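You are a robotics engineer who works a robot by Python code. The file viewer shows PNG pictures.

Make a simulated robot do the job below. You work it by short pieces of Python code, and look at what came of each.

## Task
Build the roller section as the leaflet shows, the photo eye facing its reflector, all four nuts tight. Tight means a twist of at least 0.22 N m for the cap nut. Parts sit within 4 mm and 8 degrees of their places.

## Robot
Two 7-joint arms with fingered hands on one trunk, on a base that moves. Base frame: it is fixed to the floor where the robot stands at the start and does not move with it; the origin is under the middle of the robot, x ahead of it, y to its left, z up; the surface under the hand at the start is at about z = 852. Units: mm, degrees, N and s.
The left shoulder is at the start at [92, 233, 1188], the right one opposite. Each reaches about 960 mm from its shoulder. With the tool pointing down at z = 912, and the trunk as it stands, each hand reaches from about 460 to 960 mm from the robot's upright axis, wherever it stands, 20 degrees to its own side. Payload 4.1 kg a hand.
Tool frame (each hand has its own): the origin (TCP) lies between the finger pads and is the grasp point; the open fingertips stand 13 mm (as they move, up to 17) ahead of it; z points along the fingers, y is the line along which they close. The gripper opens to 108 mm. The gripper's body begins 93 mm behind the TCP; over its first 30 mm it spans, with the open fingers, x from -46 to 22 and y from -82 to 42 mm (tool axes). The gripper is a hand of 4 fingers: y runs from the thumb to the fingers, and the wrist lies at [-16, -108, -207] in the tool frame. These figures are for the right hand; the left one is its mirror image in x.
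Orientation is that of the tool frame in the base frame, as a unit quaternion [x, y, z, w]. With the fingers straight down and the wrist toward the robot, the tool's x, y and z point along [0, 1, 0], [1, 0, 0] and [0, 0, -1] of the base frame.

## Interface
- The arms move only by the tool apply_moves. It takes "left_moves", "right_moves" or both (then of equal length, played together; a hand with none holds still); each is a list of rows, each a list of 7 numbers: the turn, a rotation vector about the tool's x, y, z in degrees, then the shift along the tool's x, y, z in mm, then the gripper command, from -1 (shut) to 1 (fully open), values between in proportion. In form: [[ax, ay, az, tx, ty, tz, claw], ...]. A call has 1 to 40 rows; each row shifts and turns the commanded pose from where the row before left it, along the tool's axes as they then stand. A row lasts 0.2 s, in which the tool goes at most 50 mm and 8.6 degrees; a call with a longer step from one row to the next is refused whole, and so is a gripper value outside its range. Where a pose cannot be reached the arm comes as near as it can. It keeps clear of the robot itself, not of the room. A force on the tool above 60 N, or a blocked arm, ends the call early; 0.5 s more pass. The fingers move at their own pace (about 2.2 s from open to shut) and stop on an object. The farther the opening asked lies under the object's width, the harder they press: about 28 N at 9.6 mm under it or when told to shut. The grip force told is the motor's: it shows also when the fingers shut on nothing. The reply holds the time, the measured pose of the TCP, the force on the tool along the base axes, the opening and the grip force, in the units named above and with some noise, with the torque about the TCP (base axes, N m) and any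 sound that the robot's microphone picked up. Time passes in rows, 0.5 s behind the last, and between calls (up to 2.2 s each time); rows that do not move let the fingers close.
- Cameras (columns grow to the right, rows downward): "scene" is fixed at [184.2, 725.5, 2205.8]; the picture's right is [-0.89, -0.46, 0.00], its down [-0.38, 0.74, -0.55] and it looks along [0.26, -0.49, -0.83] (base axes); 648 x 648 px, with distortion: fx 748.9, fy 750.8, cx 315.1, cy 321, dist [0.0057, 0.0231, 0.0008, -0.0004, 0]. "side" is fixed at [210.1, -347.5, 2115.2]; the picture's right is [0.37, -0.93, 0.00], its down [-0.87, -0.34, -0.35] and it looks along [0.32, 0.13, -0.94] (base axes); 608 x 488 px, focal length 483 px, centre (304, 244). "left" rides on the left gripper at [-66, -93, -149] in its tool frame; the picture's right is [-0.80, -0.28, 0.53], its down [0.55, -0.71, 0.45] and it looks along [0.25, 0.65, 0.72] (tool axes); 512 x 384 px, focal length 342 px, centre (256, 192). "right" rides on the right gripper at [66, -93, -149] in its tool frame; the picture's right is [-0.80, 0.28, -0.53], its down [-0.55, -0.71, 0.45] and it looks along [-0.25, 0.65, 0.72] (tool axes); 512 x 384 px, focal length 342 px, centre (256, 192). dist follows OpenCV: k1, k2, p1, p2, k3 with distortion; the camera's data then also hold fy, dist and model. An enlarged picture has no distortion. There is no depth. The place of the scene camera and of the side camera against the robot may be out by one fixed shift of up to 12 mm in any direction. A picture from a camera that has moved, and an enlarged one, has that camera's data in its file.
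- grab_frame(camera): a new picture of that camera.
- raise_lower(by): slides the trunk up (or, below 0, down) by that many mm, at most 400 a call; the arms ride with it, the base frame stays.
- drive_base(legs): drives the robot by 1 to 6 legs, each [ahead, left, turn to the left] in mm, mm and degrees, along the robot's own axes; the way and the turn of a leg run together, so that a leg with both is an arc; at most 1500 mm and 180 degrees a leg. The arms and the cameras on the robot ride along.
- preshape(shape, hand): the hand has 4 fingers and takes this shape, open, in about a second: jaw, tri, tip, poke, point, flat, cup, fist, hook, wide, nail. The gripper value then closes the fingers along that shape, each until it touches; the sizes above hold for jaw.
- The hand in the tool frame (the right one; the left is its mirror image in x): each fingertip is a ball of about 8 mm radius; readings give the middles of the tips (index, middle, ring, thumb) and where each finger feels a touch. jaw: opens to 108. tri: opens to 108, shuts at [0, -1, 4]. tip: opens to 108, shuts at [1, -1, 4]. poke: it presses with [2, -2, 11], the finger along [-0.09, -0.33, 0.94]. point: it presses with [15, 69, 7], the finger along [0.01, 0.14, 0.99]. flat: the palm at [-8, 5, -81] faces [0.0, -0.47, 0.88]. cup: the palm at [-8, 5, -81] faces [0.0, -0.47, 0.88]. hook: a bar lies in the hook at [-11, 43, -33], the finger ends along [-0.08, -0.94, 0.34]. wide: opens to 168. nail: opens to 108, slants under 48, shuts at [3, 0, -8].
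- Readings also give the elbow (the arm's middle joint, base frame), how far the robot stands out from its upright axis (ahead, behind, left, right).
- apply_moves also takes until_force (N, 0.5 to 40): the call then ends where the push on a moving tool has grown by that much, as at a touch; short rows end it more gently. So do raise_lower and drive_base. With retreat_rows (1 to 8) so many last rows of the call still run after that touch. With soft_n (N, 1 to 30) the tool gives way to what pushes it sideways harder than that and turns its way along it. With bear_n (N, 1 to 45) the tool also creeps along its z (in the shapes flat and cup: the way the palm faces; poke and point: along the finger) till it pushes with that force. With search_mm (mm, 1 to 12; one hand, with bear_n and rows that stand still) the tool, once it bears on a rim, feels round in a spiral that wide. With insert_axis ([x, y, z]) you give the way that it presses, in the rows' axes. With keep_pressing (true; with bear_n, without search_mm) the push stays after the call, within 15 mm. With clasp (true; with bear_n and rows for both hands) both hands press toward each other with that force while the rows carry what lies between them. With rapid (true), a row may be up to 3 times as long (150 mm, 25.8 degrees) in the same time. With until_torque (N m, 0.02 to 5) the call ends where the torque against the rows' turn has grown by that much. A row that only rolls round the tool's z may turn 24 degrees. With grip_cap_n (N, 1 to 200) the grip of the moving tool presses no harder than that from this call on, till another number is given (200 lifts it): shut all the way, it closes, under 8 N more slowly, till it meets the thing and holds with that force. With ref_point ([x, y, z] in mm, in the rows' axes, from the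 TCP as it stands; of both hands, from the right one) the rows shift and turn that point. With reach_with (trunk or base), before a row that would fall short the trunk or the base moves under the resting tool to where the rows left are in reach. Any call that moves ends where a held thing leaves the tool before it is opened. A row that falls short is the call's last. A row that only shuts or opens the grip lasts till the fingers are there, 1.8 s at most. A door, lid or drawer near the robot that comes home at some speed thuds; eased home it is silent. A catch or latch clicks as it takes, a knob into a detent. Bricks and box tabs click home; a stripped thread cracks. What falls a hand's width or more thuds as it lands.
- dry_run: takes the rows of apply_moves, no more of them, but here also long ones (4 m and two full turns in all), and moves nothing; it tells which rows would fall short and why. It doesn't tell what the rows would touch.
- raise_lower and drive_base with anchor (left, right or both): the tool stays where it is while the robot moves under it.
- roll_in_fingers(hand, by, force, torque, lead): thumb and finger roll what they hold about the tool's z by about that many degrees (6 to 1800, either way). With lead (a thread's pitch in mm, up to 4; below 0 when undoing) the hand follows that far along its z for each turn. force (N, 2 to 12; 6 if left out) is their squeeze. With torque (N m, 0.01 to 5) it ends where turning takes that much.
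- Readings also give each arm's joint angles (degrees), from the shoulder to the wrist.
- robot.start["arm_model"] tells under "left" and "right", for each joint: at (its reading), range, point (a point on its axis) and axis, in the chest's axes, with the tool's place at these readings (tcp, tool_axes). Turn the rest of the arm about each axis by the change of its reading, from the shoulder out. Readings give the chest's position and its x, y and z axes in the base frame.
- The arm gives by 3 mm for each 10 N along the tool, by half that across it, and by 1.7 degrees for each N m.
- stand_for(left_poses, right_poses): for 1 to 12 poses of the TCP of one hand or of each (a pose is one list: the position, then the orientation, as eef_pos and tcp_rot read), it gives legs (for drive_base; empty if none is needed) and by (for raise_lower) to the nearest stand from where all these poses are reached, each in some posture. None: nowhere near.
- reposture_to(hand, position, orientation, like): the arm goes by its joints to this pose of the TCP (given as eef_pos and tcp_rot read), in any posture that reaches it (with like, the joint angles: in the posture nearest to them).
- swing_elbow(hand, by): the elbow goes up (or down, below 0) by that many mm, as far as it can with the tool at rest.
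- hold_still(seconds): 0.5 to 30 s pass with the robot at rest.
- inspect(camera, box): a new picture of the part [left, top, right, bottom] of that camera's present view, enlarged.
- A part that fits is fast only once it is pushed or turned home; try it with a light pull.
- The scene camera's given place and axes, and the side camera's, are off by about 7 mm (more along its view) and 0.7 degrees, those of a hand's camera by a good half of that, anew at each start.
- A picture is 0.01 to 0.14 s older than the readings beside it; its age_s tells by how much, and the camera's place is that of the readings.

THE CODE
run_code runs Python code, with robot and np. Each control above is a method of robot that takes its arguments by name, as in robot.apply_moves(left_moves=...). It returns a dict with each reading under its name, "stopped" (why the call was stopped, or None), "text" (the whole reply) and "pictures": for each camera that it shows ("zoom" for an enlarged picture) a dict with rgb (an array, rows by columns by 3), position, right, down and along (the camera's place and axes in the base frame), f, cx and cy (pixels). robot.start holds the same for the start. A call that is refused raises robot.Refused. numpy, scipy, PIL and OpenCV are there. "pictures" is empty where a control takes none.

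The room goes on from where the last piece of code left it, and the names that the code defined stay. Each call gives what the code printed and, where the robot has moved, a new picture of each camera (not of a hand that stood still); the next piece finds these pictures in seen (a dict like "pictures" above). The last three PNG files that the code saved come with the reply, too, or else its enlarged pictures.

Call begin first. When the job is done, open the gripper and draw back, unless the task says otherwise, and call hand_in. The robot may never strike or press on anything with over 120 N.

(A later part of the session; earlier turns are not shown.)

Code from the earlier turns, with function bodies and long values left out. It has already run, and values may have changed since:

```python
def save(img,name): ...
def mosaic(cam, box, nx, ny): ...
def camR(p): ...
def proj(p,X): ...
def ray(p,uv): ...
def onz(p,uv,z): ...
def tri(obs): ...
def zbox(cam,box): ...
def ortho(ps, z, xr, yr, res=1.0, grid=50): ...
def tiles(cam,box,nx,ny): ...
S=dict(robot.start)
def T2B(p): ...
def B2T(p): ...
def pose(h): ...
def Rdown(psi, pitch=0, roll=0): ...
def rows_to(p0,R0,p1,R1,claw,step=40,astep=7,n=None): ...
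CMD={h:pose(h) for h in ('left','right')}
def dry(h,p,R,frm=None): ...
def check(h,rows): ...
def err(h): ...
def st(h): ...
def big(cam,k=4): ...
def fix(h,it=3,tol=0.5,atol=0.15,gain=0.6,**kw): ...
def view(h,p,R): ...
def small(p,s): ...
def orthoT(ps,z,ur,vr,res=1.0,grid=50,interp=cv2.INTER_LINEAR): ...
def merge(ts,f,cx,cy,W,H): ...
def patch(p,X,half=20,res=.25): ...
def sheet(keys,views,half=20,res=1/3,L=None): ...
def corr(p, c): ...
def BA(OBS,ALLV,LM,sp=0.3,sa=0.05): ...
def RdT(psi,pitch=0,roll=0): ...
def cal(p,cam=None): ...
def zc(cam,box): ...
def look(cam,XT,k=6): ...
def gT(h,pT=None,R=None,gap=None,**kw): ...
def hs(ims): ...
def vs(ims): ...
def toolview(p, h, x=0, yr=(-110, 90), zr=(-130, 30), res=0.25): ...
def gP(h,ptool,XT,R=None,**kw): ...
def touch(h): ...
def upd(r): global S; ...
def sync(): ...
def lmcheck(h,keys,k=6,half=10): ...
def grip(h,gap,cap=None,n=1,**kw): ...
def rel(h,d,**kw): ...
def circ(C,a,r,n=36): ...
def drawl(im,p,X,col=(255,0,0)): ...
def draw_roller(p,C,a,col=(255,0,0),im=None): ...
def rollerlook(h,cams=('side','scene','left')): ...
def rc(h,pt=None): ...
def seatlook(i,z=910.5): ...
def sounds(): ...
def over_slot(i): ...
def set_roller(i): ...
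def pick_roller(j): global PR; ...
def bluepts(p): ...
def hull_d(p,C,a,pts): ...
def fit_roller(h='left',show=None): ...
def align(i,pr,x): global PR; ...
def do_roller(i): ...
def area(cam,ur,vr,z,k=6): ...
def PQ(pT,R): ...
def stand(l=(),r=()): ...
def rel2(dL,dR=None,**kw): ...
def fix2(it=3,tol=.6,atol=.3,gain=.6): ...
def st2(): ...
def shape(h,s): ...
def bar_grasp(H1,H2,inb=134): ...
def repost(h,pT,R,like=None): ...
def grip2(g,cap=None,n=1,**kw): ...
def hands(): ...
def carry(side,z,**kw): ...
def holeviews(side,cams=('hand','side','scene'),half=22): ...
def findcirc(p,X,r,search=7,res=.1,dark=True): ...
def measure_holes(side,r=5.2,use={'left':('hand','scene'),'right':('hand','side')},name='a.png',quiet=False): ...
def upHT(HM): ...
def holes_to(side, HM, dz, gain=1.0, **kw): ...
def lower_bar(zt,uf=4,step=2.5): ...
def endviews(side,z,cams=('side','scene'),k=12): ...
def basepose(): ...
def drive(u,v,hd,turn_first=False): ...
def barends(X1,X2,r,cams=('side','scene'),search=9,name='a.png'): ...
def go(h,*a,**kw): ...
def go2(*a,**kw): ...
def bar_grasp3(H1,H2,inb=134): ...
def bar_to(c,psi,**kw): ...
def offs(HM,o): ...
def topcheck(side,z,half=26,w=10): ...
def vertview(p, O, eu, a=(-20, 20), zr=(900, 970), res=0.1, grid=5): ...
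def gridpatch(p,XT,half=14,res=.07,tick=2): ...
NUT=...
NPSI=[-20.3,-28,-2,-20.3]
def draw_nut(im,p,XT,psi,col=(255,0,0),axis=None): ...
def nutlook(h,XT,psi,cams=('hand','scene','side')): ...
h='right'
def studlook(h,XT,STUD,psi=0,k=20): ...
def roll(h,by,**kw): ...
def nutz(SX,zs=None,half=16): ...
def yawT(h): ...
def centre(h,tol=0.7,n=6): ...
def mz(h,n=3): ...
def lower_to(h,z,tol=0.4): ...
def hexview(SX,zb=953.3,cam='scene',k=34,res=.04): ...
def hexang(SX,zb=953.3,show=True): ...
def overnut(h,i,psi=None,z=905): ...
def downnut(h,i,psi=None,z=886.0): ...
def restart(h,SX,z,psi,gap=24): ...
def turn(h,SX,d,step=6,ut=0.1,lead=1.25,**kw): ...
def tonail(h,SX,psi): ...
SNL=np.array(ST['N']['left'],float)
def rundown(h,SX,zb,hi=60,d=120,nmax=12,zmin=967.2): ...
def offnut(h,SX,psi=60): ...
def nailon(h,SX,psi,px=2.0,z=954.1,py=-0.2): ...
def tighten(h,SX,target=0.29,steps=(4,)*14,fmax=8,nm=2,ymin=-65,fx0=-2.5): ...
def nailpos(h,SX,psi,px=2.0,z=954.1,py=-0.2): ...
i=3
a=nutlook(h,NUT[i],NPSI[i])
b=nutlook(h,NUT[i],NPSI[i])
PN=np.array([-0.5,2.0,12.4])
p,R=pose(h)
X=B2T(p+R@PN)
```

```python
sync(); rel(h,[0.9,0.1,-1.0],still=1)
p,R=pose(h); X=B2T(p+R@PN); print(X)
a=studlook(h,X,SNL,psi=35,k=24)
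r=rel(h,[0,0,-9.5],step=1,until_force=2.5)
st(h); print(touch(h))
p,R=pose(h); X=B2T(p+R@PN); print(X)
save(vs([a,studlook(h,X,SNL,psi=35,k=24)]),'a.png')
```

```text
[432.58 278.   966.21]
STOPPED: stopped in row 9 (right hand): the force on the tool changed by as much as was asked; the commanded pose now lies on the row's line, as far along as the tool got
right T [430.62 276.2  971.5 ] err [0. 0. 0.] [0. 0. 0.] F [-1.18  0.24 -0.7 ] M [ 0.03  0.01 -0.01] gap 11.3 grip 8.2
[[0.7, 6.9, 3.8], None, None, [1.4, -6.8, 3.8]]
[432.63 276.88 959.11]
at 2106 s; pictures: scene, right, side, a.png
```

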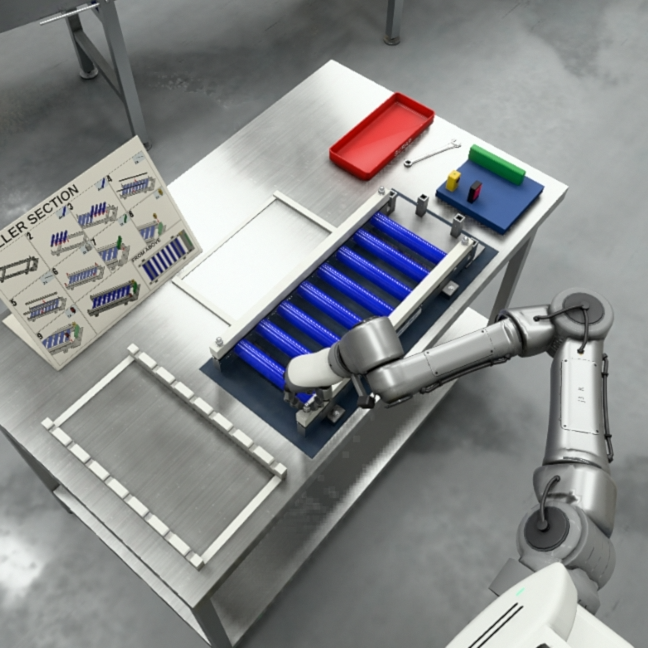

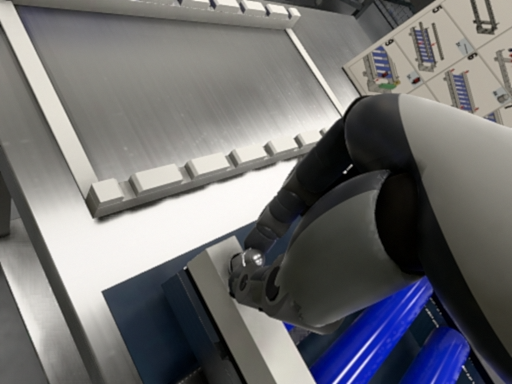

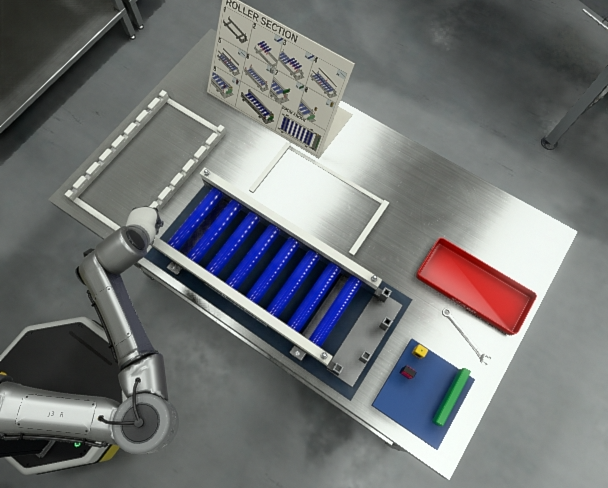

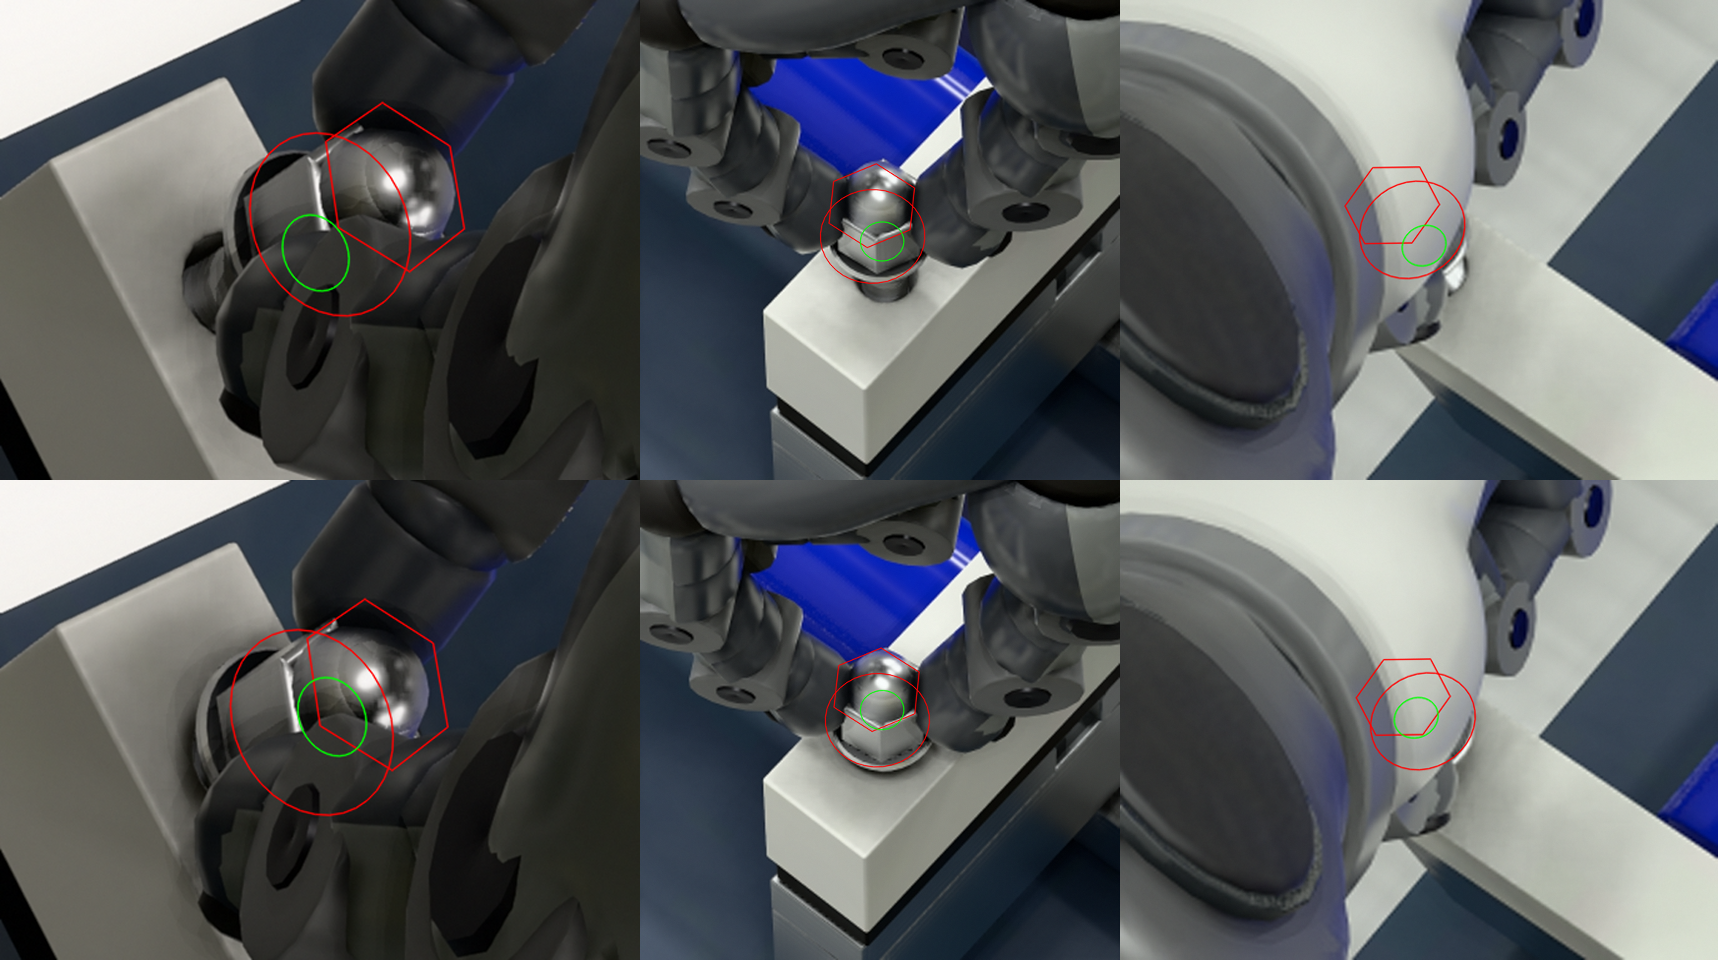

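```python
grip(h,26); upd(robot.hold_still(seconds=0.5)); sync()
print(restart(h,SNL,971.3,35,gap=26))
psi,c,v0=hexang(SNL,957.8); print(psi,c)
grip(h,0,cap=8); st(h); print(touch(h))
r=turn(h,SNL,95,step=6,ut=0.08,bear_n=2)
zb=957.5
zb,ms=rundown(h,SNL,zb,nmax=2)
e=restart(h,SNL,zb+13.4,45)
psi,c,v=hexang(SNL,zb); print(psi,c,zb); save(hs([v0,v]),'b.png')
save(studlook(h,np.array([SNL[0],SNL[1],zb]),SNL,psi=psi,k=24),'a.png')
```

```text
[-0.1  -0.01 -0.1 ]
-26.009270357537673 0.400000000000001
right T [432.43 275.89 970.9 ] err [-0.08 -0.11 -0.4 ] [ 0.07 -0.15  0.13] F [-0.38 -0.6   0.3 ] M [-0.02  0.02 -0.02] gap 10.6 grip 8.6
[[0.9, 6.0, 4.3], None, None, [0.5, -6.8, 2.9]]
turned 95.6 None [] p [430.9 275.9 971. ] F [-2.1 -1.2  1.6] Mz -0.01 gap 9.7 [[1.5, 5.6, 4.1], None, None, [0.9, -7.6, 2.5]] elb [ 241.   38. 1173.]
zb 957.50 e [ 2.04 -1.6   0.8 ] F [ 0.8  1.2 -0.1] gap 9.2 [[0.5, 6.2, 3.9], None, None, [1.3, -7.2, 3.3]]
turned 120.1 None [] p [431.5 274.5 972.1] F [-5.2 -1.6  0.8] Mz 0.04 gap 6.9 [[0.5, 4.9, 3.9], None, None, [1.2, -7.7, 3.2]] elb [ 236.   44. 1230.]
zb 957.08 e [ 0.12  0.53 -0.38] F [1.5 1.2 0.8] gap 12.1 [[0.1, 6.9, 4.3], None, None, [1.2, -7.1, 2.9]]
turned 120.4 None [] p [431.5 275.1 969.6] F [-2.  -0.8  0.5] Mz 0.01 gap 10.7 [[0.5, 5.4, 4.0], None, None, [0.8, -8.2, 2.6]] elb [ 240.   44. 1235.]
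14.740729642462327 0.2500000000000009 956.6650174912351
at 2151 s; pictures: scene, right, side, b.png, a.png
```

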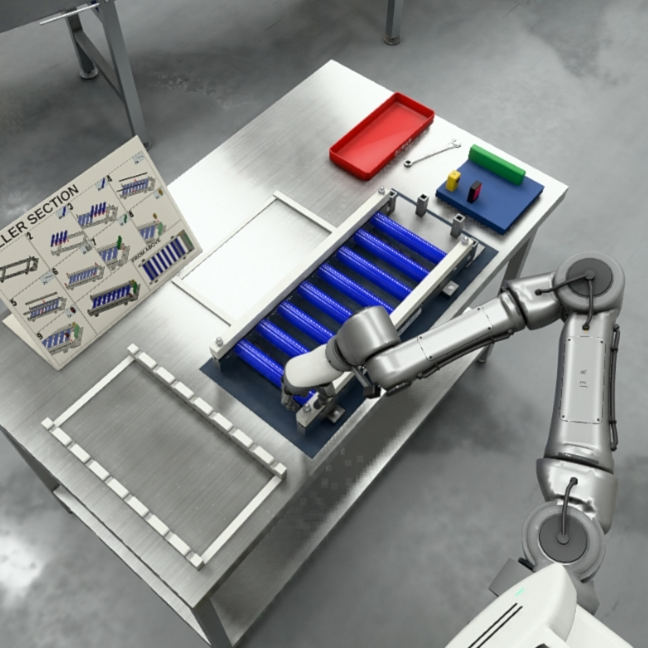

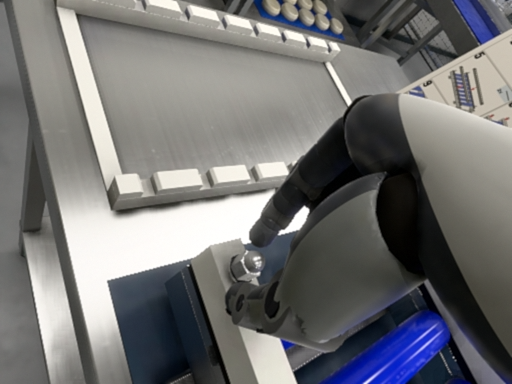

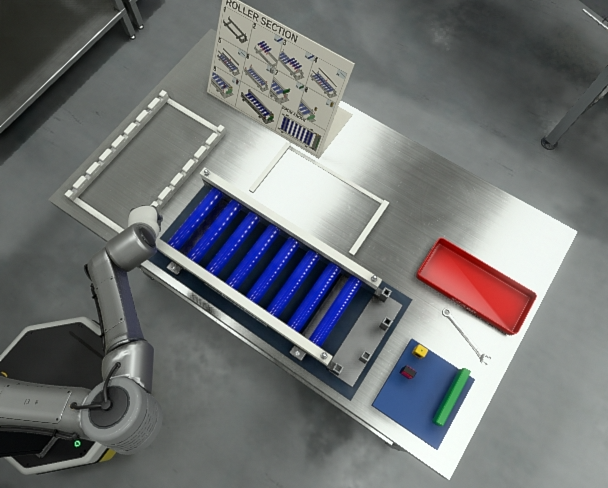

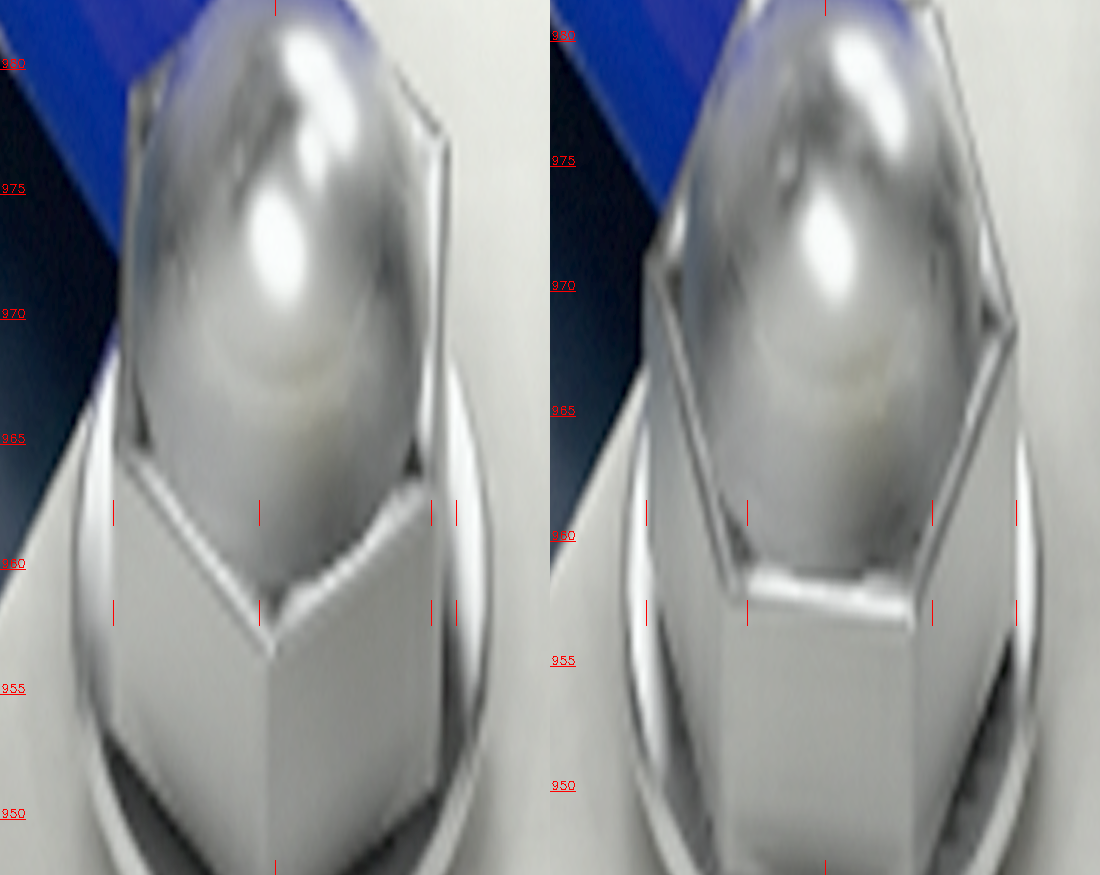

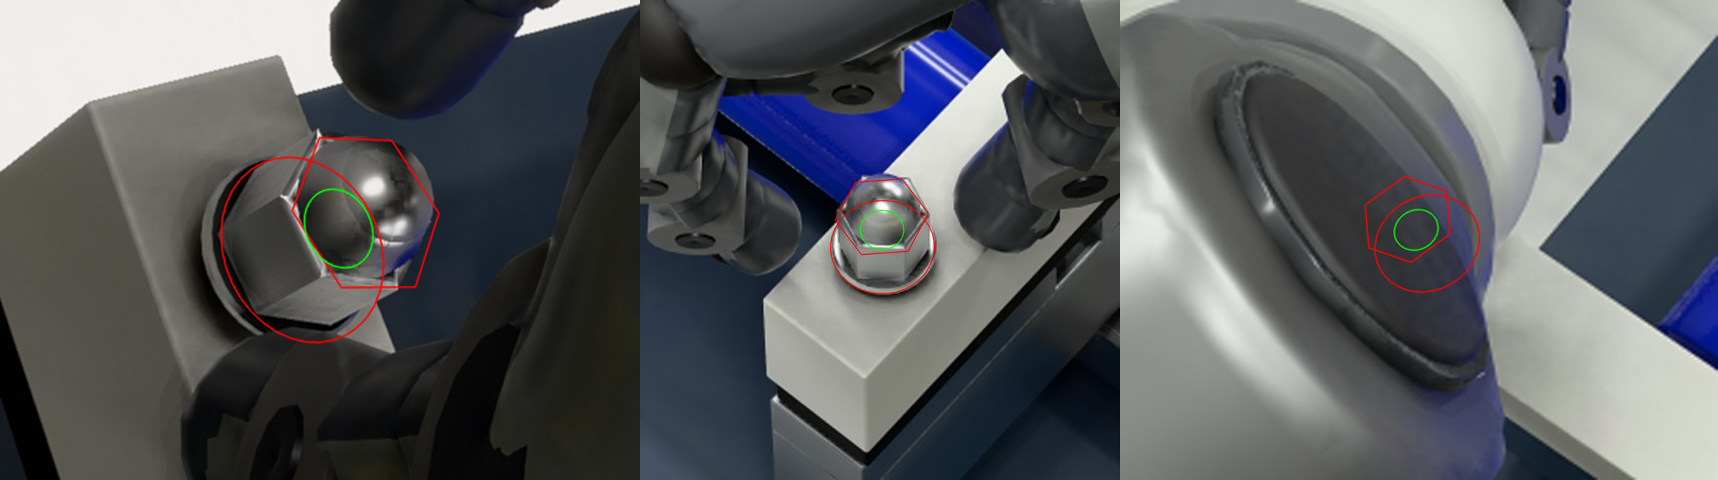

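```python
zb,ms=rundown(h,SNL,zb,hi=63,nmax=9)
print(zb,ms,yawT(h))
grip(h,26); sync(); rel(h,[0,0,30],step=10)
gT(h,[SNL[0],SNL[1],1005],RdT(60),astep=8)
psi,c,v=hexang(SNL,953.3); print(psi,c,zb); save(v,'b.png')
save(studlook(h,np.array([SNL[0],SNL[1],953.3]),SNL,psi=psi,k=24),'a.png')
```

```text
zb 956.67 e [-0.52  0.15  0.43] F [ 1.3  1.1 -0.2] gap 5.9 [[1.8, 5.4, 5.0], None, None, [0.8, -6.6, 3.2]]
turned 120.3 None [] p [430.6 275.3 971.2] F [-2.6 -1.7  0.3] Mz 0.01 gap 7.2 [[-0.2, 5.9, 4.4], None, None, [0.9, -7.8, 2.8]] elb [ 237.   36. 1180.]
zb 956.25 e [ 0.3   0.13 -0.75] F [-0.2 -2.   1. ] gap 9.0 [[0.7, 6.7, 4.1], None, None, [1.4, -5.6, 2.7]]
turned 119.9 None [] p [430.6 276.2 968.6] F [-3.9  0.4  0. ] Mz 0.02 gap 9.5 [[0.7, 6.6, 3.8], None, None, [1.1, -6.2, 3.3]] elb [ 235.   40. 1230.]
zb 955.83 e [-0.62  0.12 -0.03] F [-0.   1.4  0.5] gap 7.6 [[0.5, 5.6, 5.0], None, None, [1.2, -6.5, 3.1]]
turned 120.0 None [] p [430.2 275.1 969.2] F [1.5 0.1 1. ] Mz -0.02 gap 10.0 [[0.2, 5.3, 4.3], None, None, [1.1, -7.1, 2.9]] elb [ 234.   39. 1231.]
zb 955.41 e [-0.19 -0.39 -0.21] F [0.2 1.6 0. ] gap 8.9 [[0.4, 7.2, 5.2], None, None, [1.4, -7.0, 3.3]]
turned 120.1 None [] p [431.2 275.6 968.7] F [-1.1 -0.4 -0.3] Mz 0.01 gap 6.7 [[0.0, 5.5, 5.3], None, None, [1.1, -7.4, 3.3]] elb [ 238.   36. 1231.]
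zb 955.00 e [0.23 0.01 0.1 ] F [ 0.3 -0.8 -0.8] gap 9.2 [[-0.5, 6.6, 3.4], None, None, [0.5, -6.3, 2.7]]
turned 119.8 None [] p [432.1 273.8 969.8] F [-5.   0.9  0.5] Mz 0.08 gap 8.6 [[1.1, 4.9, 4.1], None, None, [0.5, -8.5, 3.3]] elb [ 237.   37. 1229.]
954.5814148862886 [0.01, 0.02, -0.02, 0.01, 0.08] -56.85533420370676
12.490729642462327 0.2500000000000009 954.5814148862886
at 2223 s; pictures: scene, right, side, b.png, a.png
```

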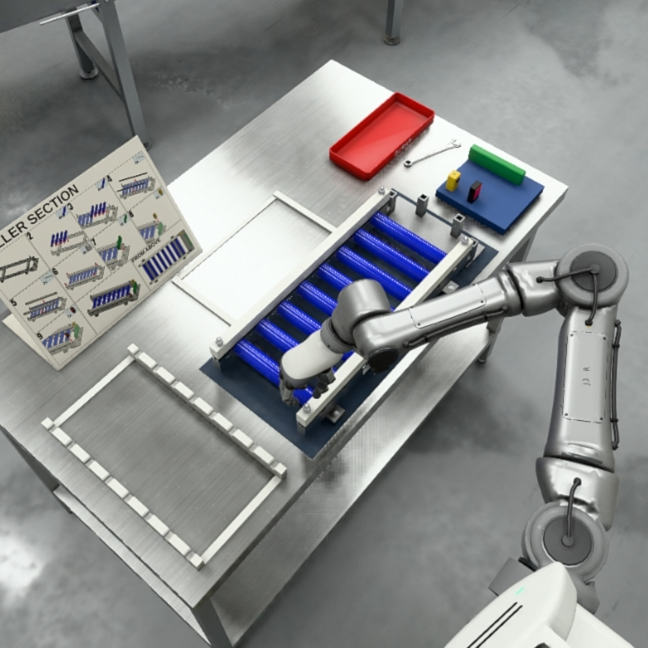

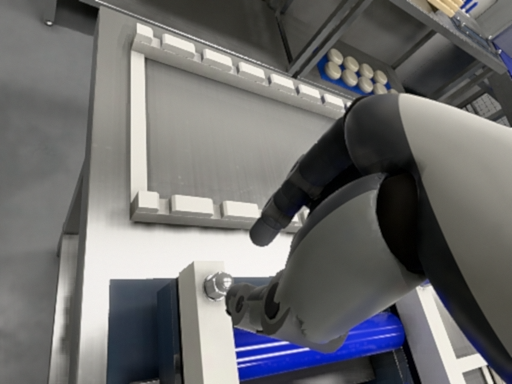

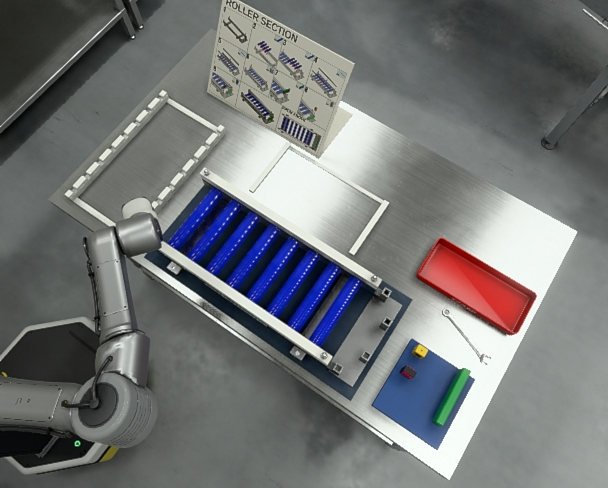

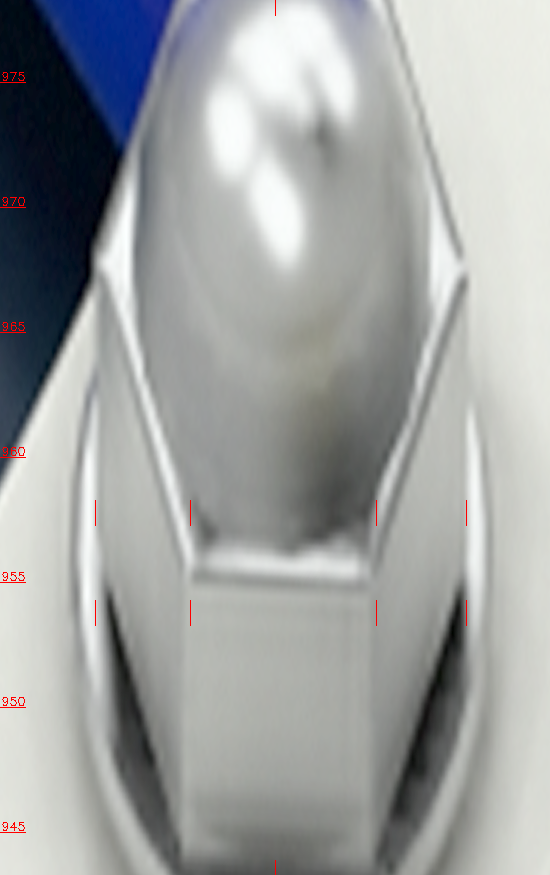

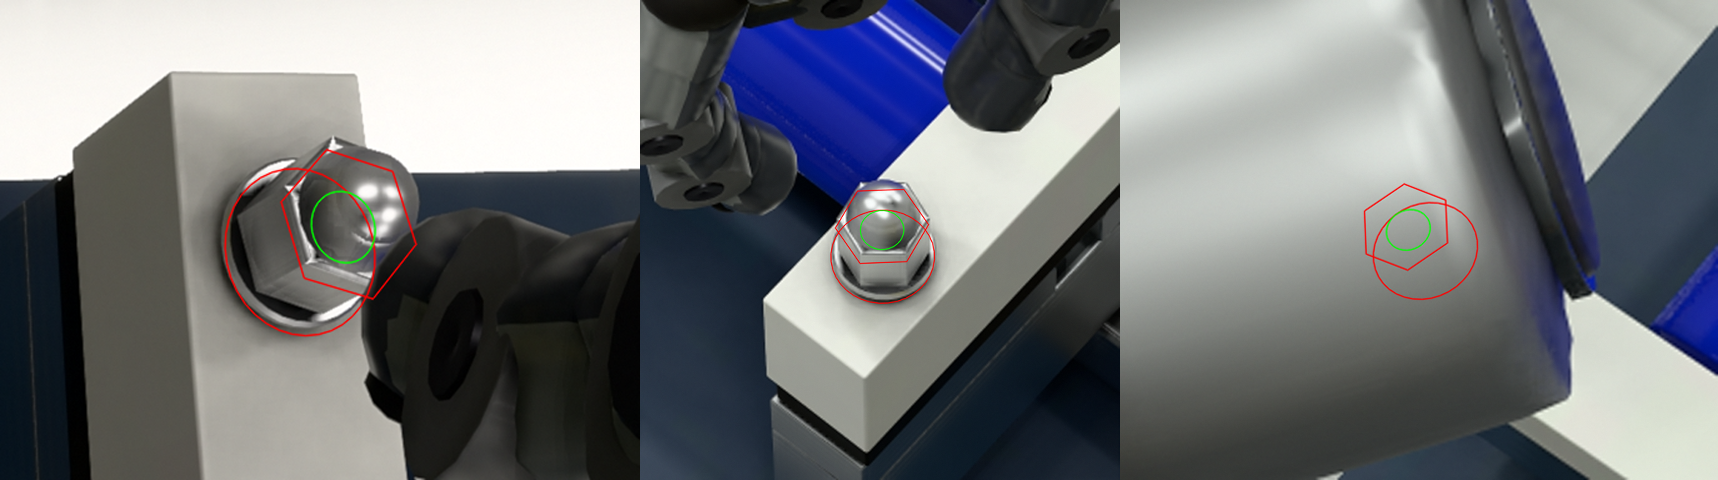

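```python
upd(robot.swing_elbow(hand=h,by=-(B2T(S[h+'_elbow'])[2]-1150))); sync()
gT(h,[SNL[0],SNL[1],975],RdT(66),step=10)
for k in range(4):
    zb,ms=rundown(h,SNL,zb,hi=66,nmax=1)
    m,f=mz(h,3); print('   ',m,f)
    if m[2]>0.06: break
grip(h,26); sync(); rel(h,[0,0,30],step=10)
gT(h,[SNL[0],SNL[1],1005],RdT(60),astep=8)
psi,c,v=hexang(SNL,953.3); print(psi,c,zb); save(v,'b.png')
save(studlook(h,np.array([SNL[0],SNL[1],953.3]),SNL,psi=psi,k=24),'a.png')
```

```text
zb 954.58 e [-0.   -0.38 -0.18] F [-0.3  0.1  0.5] gap 8.0 [[1.8, 7.0, 3.7], None, None, [0.9, -6.3, 3.2]]
turned 120.2 None [] p [431.1 276.6 968.7] F [-3.9 -1.5 -0.2] Mz 0.01 gap 8.1 [[1.8, 6.1, 3.3], None, None, [1.2, -7.0, 2.6]] elb [ 230.   32. 1156.]
    [-0.02  0.01  0.02] [-3.4 -1.5 -0. ]
zb 954.16 e [ 0.13  0.37 -0.46] F [ 1.1 -0.2  1.3] gap 10.6 [[1.0, 6.7, 3.6], None, None, [1.3, -7.2, 3.1]]
turned 120.1 None [] p [431.4 275.1 967.9] F [-0.7 -1.4 -0.1] Mz 0.02 gap 9.6 [[-0.6, 6.0, 4.8], None, None, [0.5, -6.6, 3.6]] elb [ 234.   36. 1211.]
    [-0.02  0.01  0.02] [-1.6 -1.4  0. ]
zb 953.75 e [ 0.73 -0.01  0.5 ] F [ 0.6  1.  -0.8] gap 8.2 [[-0.5, 5.9, 4.0], None, None, [1.4, -7.9, 2.7]]
turned 120.1 None [] p [430.2 274.9 968.5] F [-3.9 -1.9  0. ] Mz 0.02 gap 6.8 [[0.0, 5.1, 4.3], None, None, [0.7, -7.7, 3.0]] elb [ 232.   32. 1211.]
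    [-0.    0.01  0.02] [-3.9 -2.5  0. ]
zb 953.33 e [ 0.45  0.34 -0.5 ] F [1.4 2.3 0.8] gap 7.5 [[1.2, 7.1, 6.4], None, None, [0.7, -6.9, 2.7]]
turned 120.1 None [] p [430.  275.2 967. ] F [-2.9 -1.3 -0.2] Mz 0.04 gap 6.9 [[-0.2, 5.6, 5.4], None, None, [0.7, -7.8, 3.0]] elb [ 231.   32. 1208.]
    [-0.04  0.01  0.03] [-3.  -1.4  0. ]
15.240729642462327 0.20000000000000084 952.9129935727647
at 2287 s; pictures: scene, right, side, b.png, a.png
```

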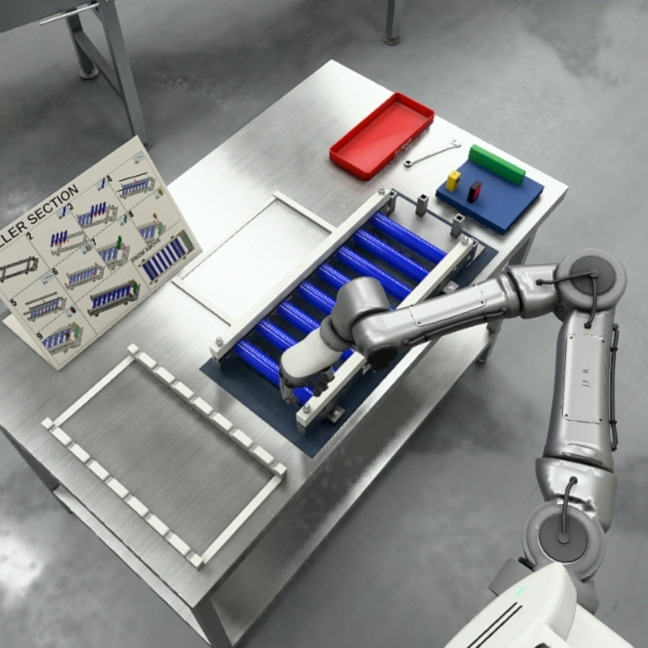

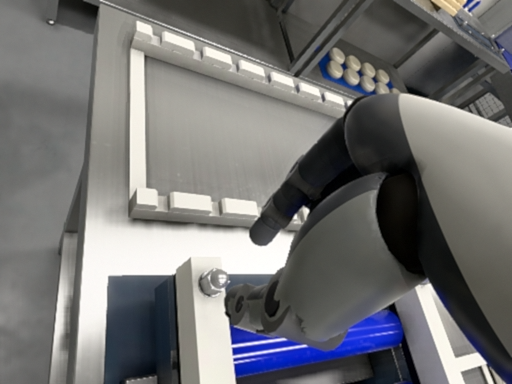

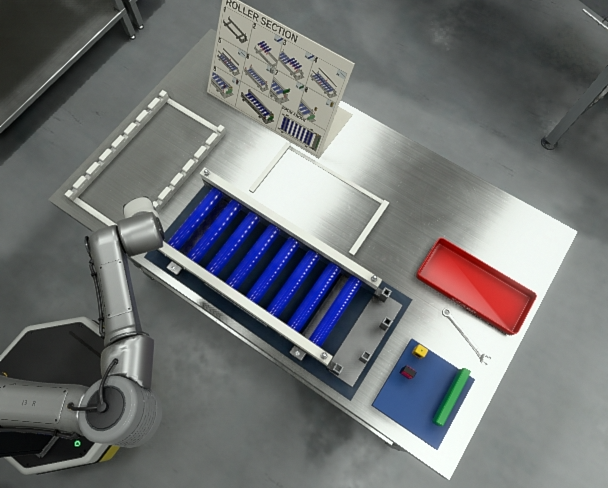

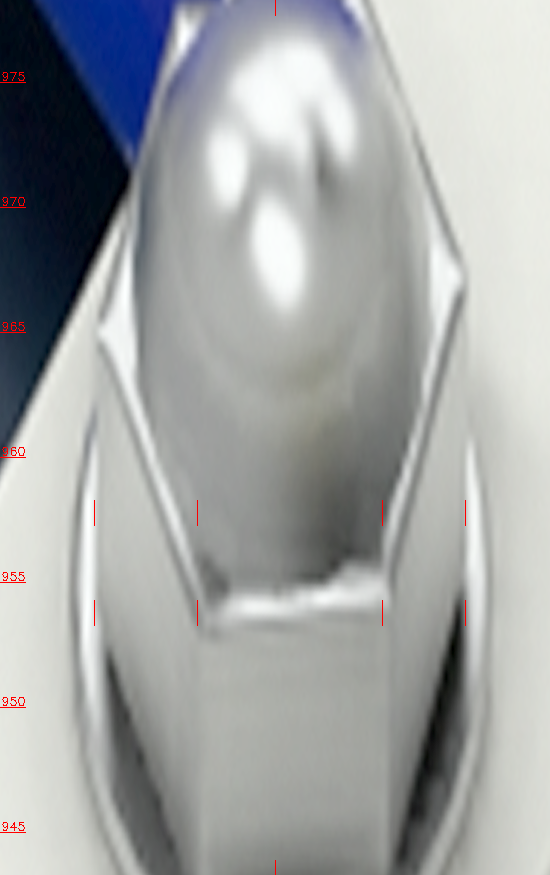

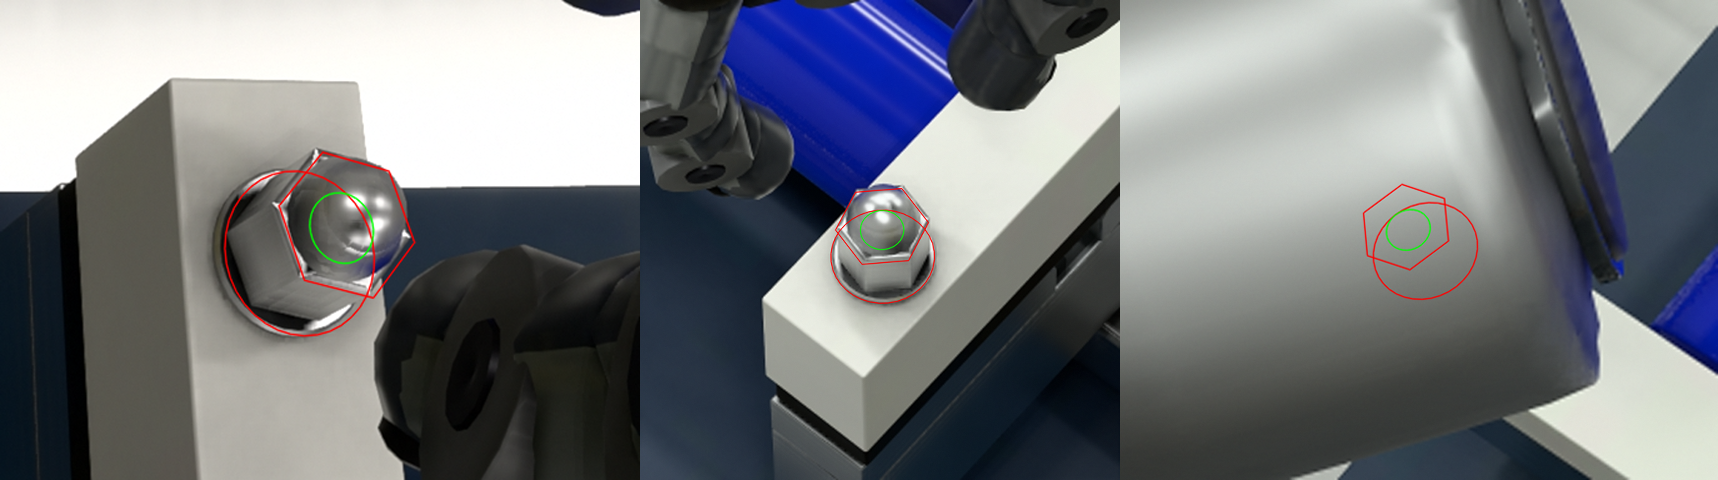

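```python
upd(robot.swing_elbow(hand=h,by=-(B2T(S[h+'_elbow'])[2]-1150))); sync()
shape(h,'nail'); grip(h,22)
nailon(h,SNL,76,px=2.0,z=954.4)
log=tighten(h,SNL,steps=(12,)*10,target=0.15,nm=2,fx0=-1.5,ymin=-50)
a=offnut(h,SNL)
```

```text
e [-0.78 -0.02 -0.2 ] stud in tool [ 2.36 -0.24  1.7 ]
right T [434.35 276.02 955.  ] err [0. 0. 0.] [0. 0. 0.] F [ 0.75 -0.14 -0.2 ] M [ 0.04  0.03 -0.06] gap 8.2 grip 27.9
[[1.8, 6.1, -6.6], None, None, [0.6, -6.6, -6.7]] [[2.6, 11.7, -7.8], [-8.5, -1.7, -63.4], [-27.0, -4.5, -70.1], [1.7, -12.2, -9.4]]
yaw 64.0 M 0.052 Ftool [-0.6  2.4 -0.2] stud [ 2.3 -0.9  0.3] 8.2 28.0 [[2.5, 7.2, -5.2], None, None, [1.3, -6.5, -6.6]] None []
yaw 51.7 M 0.056 Ftool [-2.1 -1.7 -2.3] stud [ 2.1 -1.   0.4] 8.1 28.5 [[2.2, 6.6, -6.0], None, None, [0.7, -6.8, -9.0]] None []
yaw 39.8 M 0.091 Ftool [-2.6 -0.8 -2.1] stud [1.9 0.3 1.1] 8.0 27.7 [[2.3, 4.9, -4.3], None, None, [1.4, -7.0, -7.7]] None []
yaw 28.0 M 0.097 Ftool [-0.9 -1.4 -1.8] stud [2.  0.4 1.1] 8.1 27.9 [[1.7, 5.7, -5.3], None, None, [1.9, -6.8, -7.5]] None []
yaw 15.8 M 0.161 Ftool [-3.   0.6 -2.3] stud [ 2.3 -0.5  1.4] 8.1 27.7 [[1.6, 6.2, -5.9], None, None, [2.7, -7.3, -7.4]] None []
hex 23.740729642462327 0.20000000000000084
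at 2322 s; pictures: scene, right, side, b.png
```

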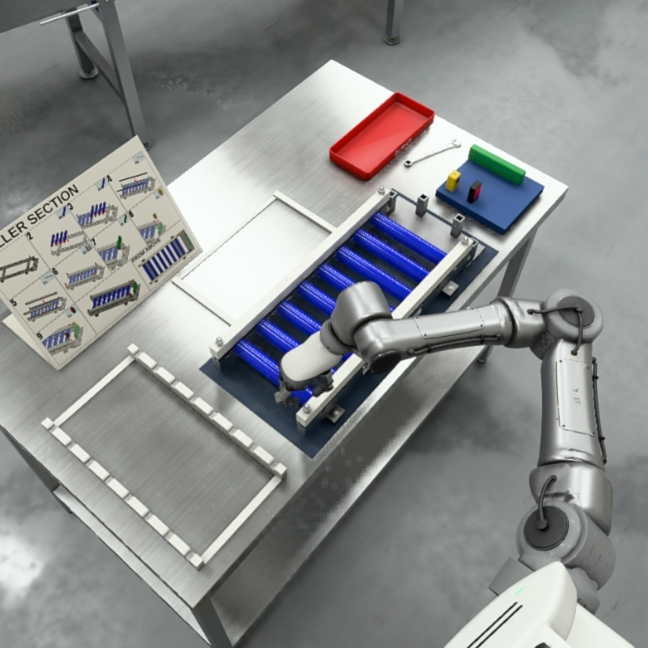

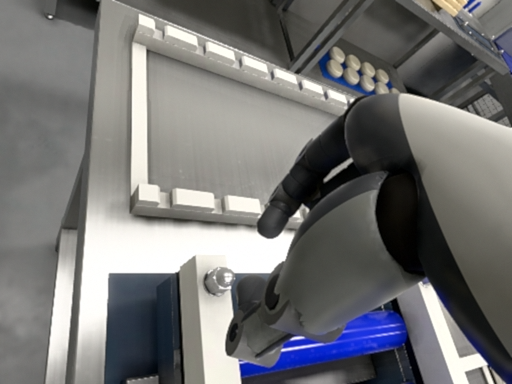

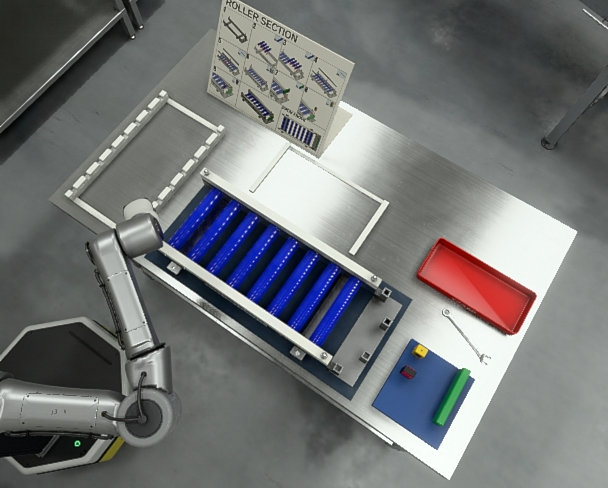

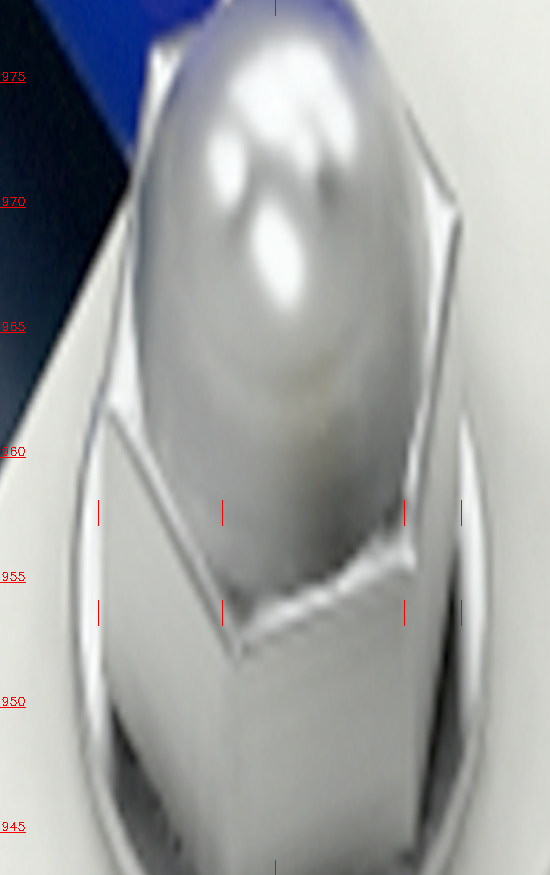

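```python
nailon(h,SNL,29,px=2.0,z=954.1)
log=tighten(h,SNL,steps=(8,8,6,6,5,4,4,3,3,3,3,3,3,3,3,3,3),target=0.285,nm=3,fx0=-2)
a=offnut(h,SNL)
```

```text
e [ 1.49 -0.38  0.6 ] stud in tool [ 2.36 -0.39  1.12]
right T [433.47 274.49 954.4 ] err [0. 0. 0.] [0. 0. 0.] F [ 1.31 -3.5   3.1 ] M [ 0.08 -0.13 -0.1 ] gap 8.1 grip 27.7
[[3.0, 7.0, -1.2], None, None, [1.8, -7.1, -5.9]] [[3.0, 11.0, -7.4], [-9.4, -2.8, -63.2], [-26.6, -4.9, -69.7], [1.1, -13.0, -9.2]]
yaw 21.1 M 0.040 Ftool [-3.5  0.  -3.9] stud [ 1.8 -0.6  1.2] 8.3 28.0 [[3.5, 6.7, -2.1], None, None, [2.1, -7.7, -6.1]] None []
yaw 13.2 M 0.137 Ftool [-4.2  1.1 -1.9] stud [ 2.5 -1.  -0.2] 8.5 27.6 [[3.3, 6.7, -2.8], None, None, [2.8, -8.8, -7.3]] None []
yaw 7.1 M 0.200 Ftool [-4.  -1.2 -2.2] stud [ 2.6 -1.1 -0.1] 8.3 27.7 [[2.9, 5.6, -4.9], None, None, [4.4, -7.6, -6.5]] None []
yaw 1.0 M 0.208 Ftool [-3.   1.3 -3.7] stud [ 1.8 -1.3  0.9] 8.3 28.2 [[3.2, 4.9, -5.7], None, None, [3.8, -8.6, -5.9]] None []
yaw -4.0 M 0.185 Ftool [-3.7  1.1 -3.8] stud [ 2.2 -1.1  0.9] 8.4 28.1 [[3.4, 5.9, -7.0], None, None, [4.1, -8.9, -5.5]] None []
yaw -7.9 M 0.136 Ftool [-2.7  0.4 -2.4] stud [3.7 0.7 0.1] 8.3 28.3 [[2.7, 5.7, -6.7], None, None, [4.8, -7.4, -4.1]] None []
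hex 14.490729642462327 0.20000000000000084
at 2357 s; pictures: scene, side, b.png
```

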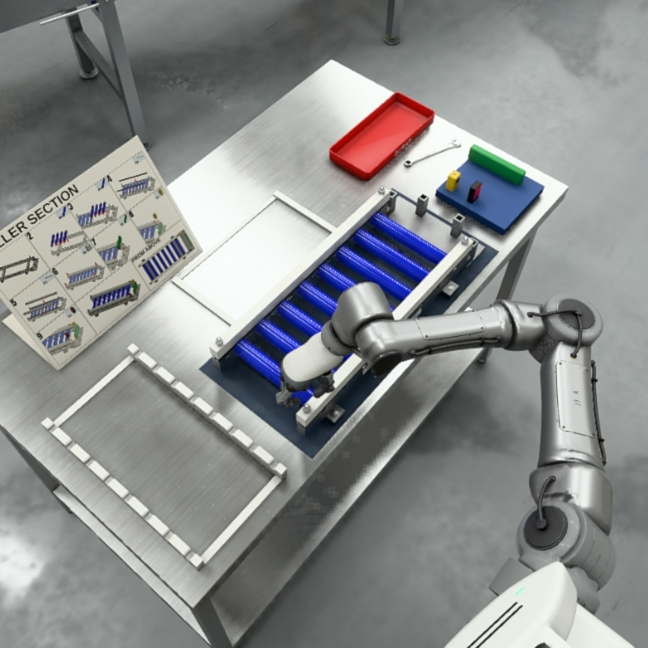

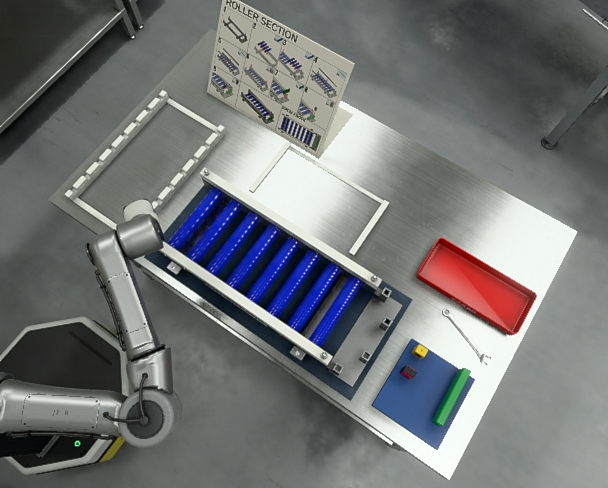

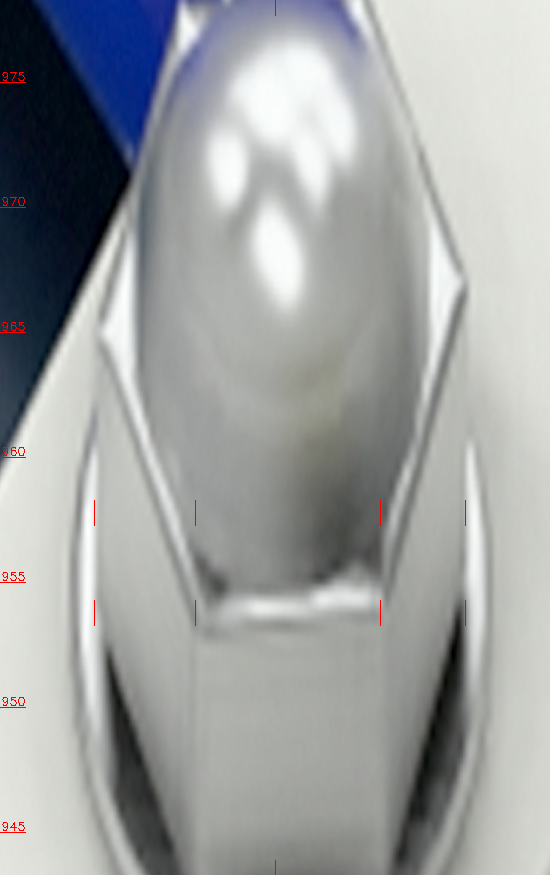

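```python
def nailon2(h,SX,psi,px=1.5,z=954.8):
    P=np.array([px,-0.2,0])
    gP(h,P,[SX[0],SX[1],975],RdT(psi),gap=21,step=15); centre(h,0.8,3)
    gP(h,P,[SX[0],SX[1],z+0.8],RdT(psi),step=3,until_force=3)
    CMD[h]=(T2B([SX[0],SX[1],z])-RdT(psi)@P,RdT(psi)); e=centre(h,0.7,4)
    grip(h,0,cap=12); grip(h,0,cap=200,n=3); sync()
    p,R=pose(h); print('e',e,'stud in tool',R.T@(T2B([SX[0],SX[1],953.3])-p),'F',(R.T@np.array(S[h+'_wrist_force'])).round(1),touch(h))
def attempts(h,SX,a,goal=0.268,pxs=(1.5,1.0,2.0,0.5),z=954.8):
    best=0
    for px in pxs:
        psi=a+2 if a>-5 else a+62
        nailon2(h,SX,psi,px,z)
        log=tighten(h,SX,steps=(6,6,4,3,3,3,3,3,3,3,3,3,3,3,3,3,3,3),target=0.29,nm=3,fx0=-2,ymin=-55)
        m=sorted(l[1] for l in log); pk=np.mean(m[-2:]); best=max(best,pk)
        a=offnut(h,SX); print('== px',px,'peak %.3f'%pk,'hex %.1f'%a)
        if pk>goal: break
    return a,best
a,best=attempts(h,SNL,15.5)
```

```text
e [-0.85 -0.8  -0.5 ] stud in tool [1.84 0.53 1.29] F [-1.2 -1.7 -0.3] [[3.0, 7.3, -8.0], None, None, [0.4, -5.9, -6.2]]
yaw 11.4 M 0.056 Ftool [ 0.1 -0.9 -0. ] stud [2.3 0.2 1.4] 8.1 28.4 [[1.2, 6.2, -6.7], None, None, [1.5, -6.7, -7.2]] None []
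yaw 5.6 M 0.154 Ftool [-2.5  0.6  0.1] stud [1.9 0.2 1.4] 8.1 27.9 [[1.4, 7.1, -5.3], None, None, [1.8, -7.1, -8.0]] None []
yaw 1.7 M 0.212 Ftool [-3.7  0.9  0. ] stud [1.2 0.8 0.4] 8.5 27.9 [[0.7, 6.9, -5.3], None, None, [3.3, -7.4, -7.9]] None []
yaw -0.9 M 0.201 Ftool [-1.1 -0.8 -1.6] stud [1.4 0.8 0.3] 8.6 27.8 [[0.7, 7.2, -4.3], None, None, [3.8, -7.2, -7.6]] None []
yaw -4.3 M 0.154 Ftool [-2.3  1.6 -0.1] stud [1.3 1.  0.7] 7.5 28.3 [[2.3, 6.9, -6.2], None, None, [3.6, -6.4, -7.8]] None []
yaw -7.1 M 0.216 Ftool [-5.1 -0.8 -1.8] stud [1.2 0.9 0.7] 7.6 28.2 [[0.3, 7.4, -5.4], None, None, [3.0, -7.3, -7.2]] None []
yaw -10.1 M 0.232 Ftool [-0.9 -1.4 -0. ] stud [1.3 0.9 0.8] 7.6 28.1 [[2.7, 6.1, -5.0], None, None, [2.8, -7.0, -7.0]] None []
yaw -12.9 M 0.239 Ftool [-1.5 -1.4  0.2] stud [1.4 1.  0.8] 7.5 27.7 [[1.3, 7.4, -4.1], None, None, [2.8, -7.9, -7.3]] None []
yaw -16.1 M 0.253 Ftool [-2.2  1.   0.2] stud [1.9 1.1 1. ] 7.5 28.6 [[2.4, 6.6, -5.4], None, None, [2.6, -6.6, -6.8]] None []
yaw -19.0 M 0.237 Ftool [-1.6 -0.2 -1.7] stud [2.  1.1 0.9] 8.1 27.5 [[2.6, 6.9, -5.3], None, None, [3.5, -6.0, -6.6]] None []
yaw -22.2 M 0.268 Ftool [-1.6 -0.8  0.2] stud [2.1 1.1 1. ] 7.6 27.8 [[2.4, 7.4, -4.6], None, None, [2.5, -7.6, -7.0]] None []
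yaw -24.9 M 0.271 Ftool [-1.5 -0.7 -1.4] stud [2.1 1.1 0.9] 7.9 28.6 [[1.8, 6.7, -4.8], None, None, [2.8, -7.3, -6.5]] None []
yaw -28.1 M 0.282 Ftool [-1.1 -1.1  0.2] stud [2.1 1.1 1. ] 7.9 28.4 [[2.3, 7.7, -5.4], None, None, [3.4, -6.7, -6.8]] None []
yaw -31.0 M 0.238 Ftool [ 2.   1.4 -1.7] stud [2.6 0.8 0. ] 8.2 27.5 [[1.4, 8.0, -5.0], None, None, [3.2, -7.0, -7.9]] None []
yaw -34.2 M 0.165 Ftool [ 0.2 -0.9  0.1] stud [2.  1.8 2. ] 7.6 28.1 [[1.5, 8.1, -4.5], None, None, [0.9, -6.2, -8.8]] None []
hex -8.009270357537673 0.400000000000001
== px 1.5 peak 0.277 hex -8.0
at 2409 s; pictures: scene, side, b.png
```

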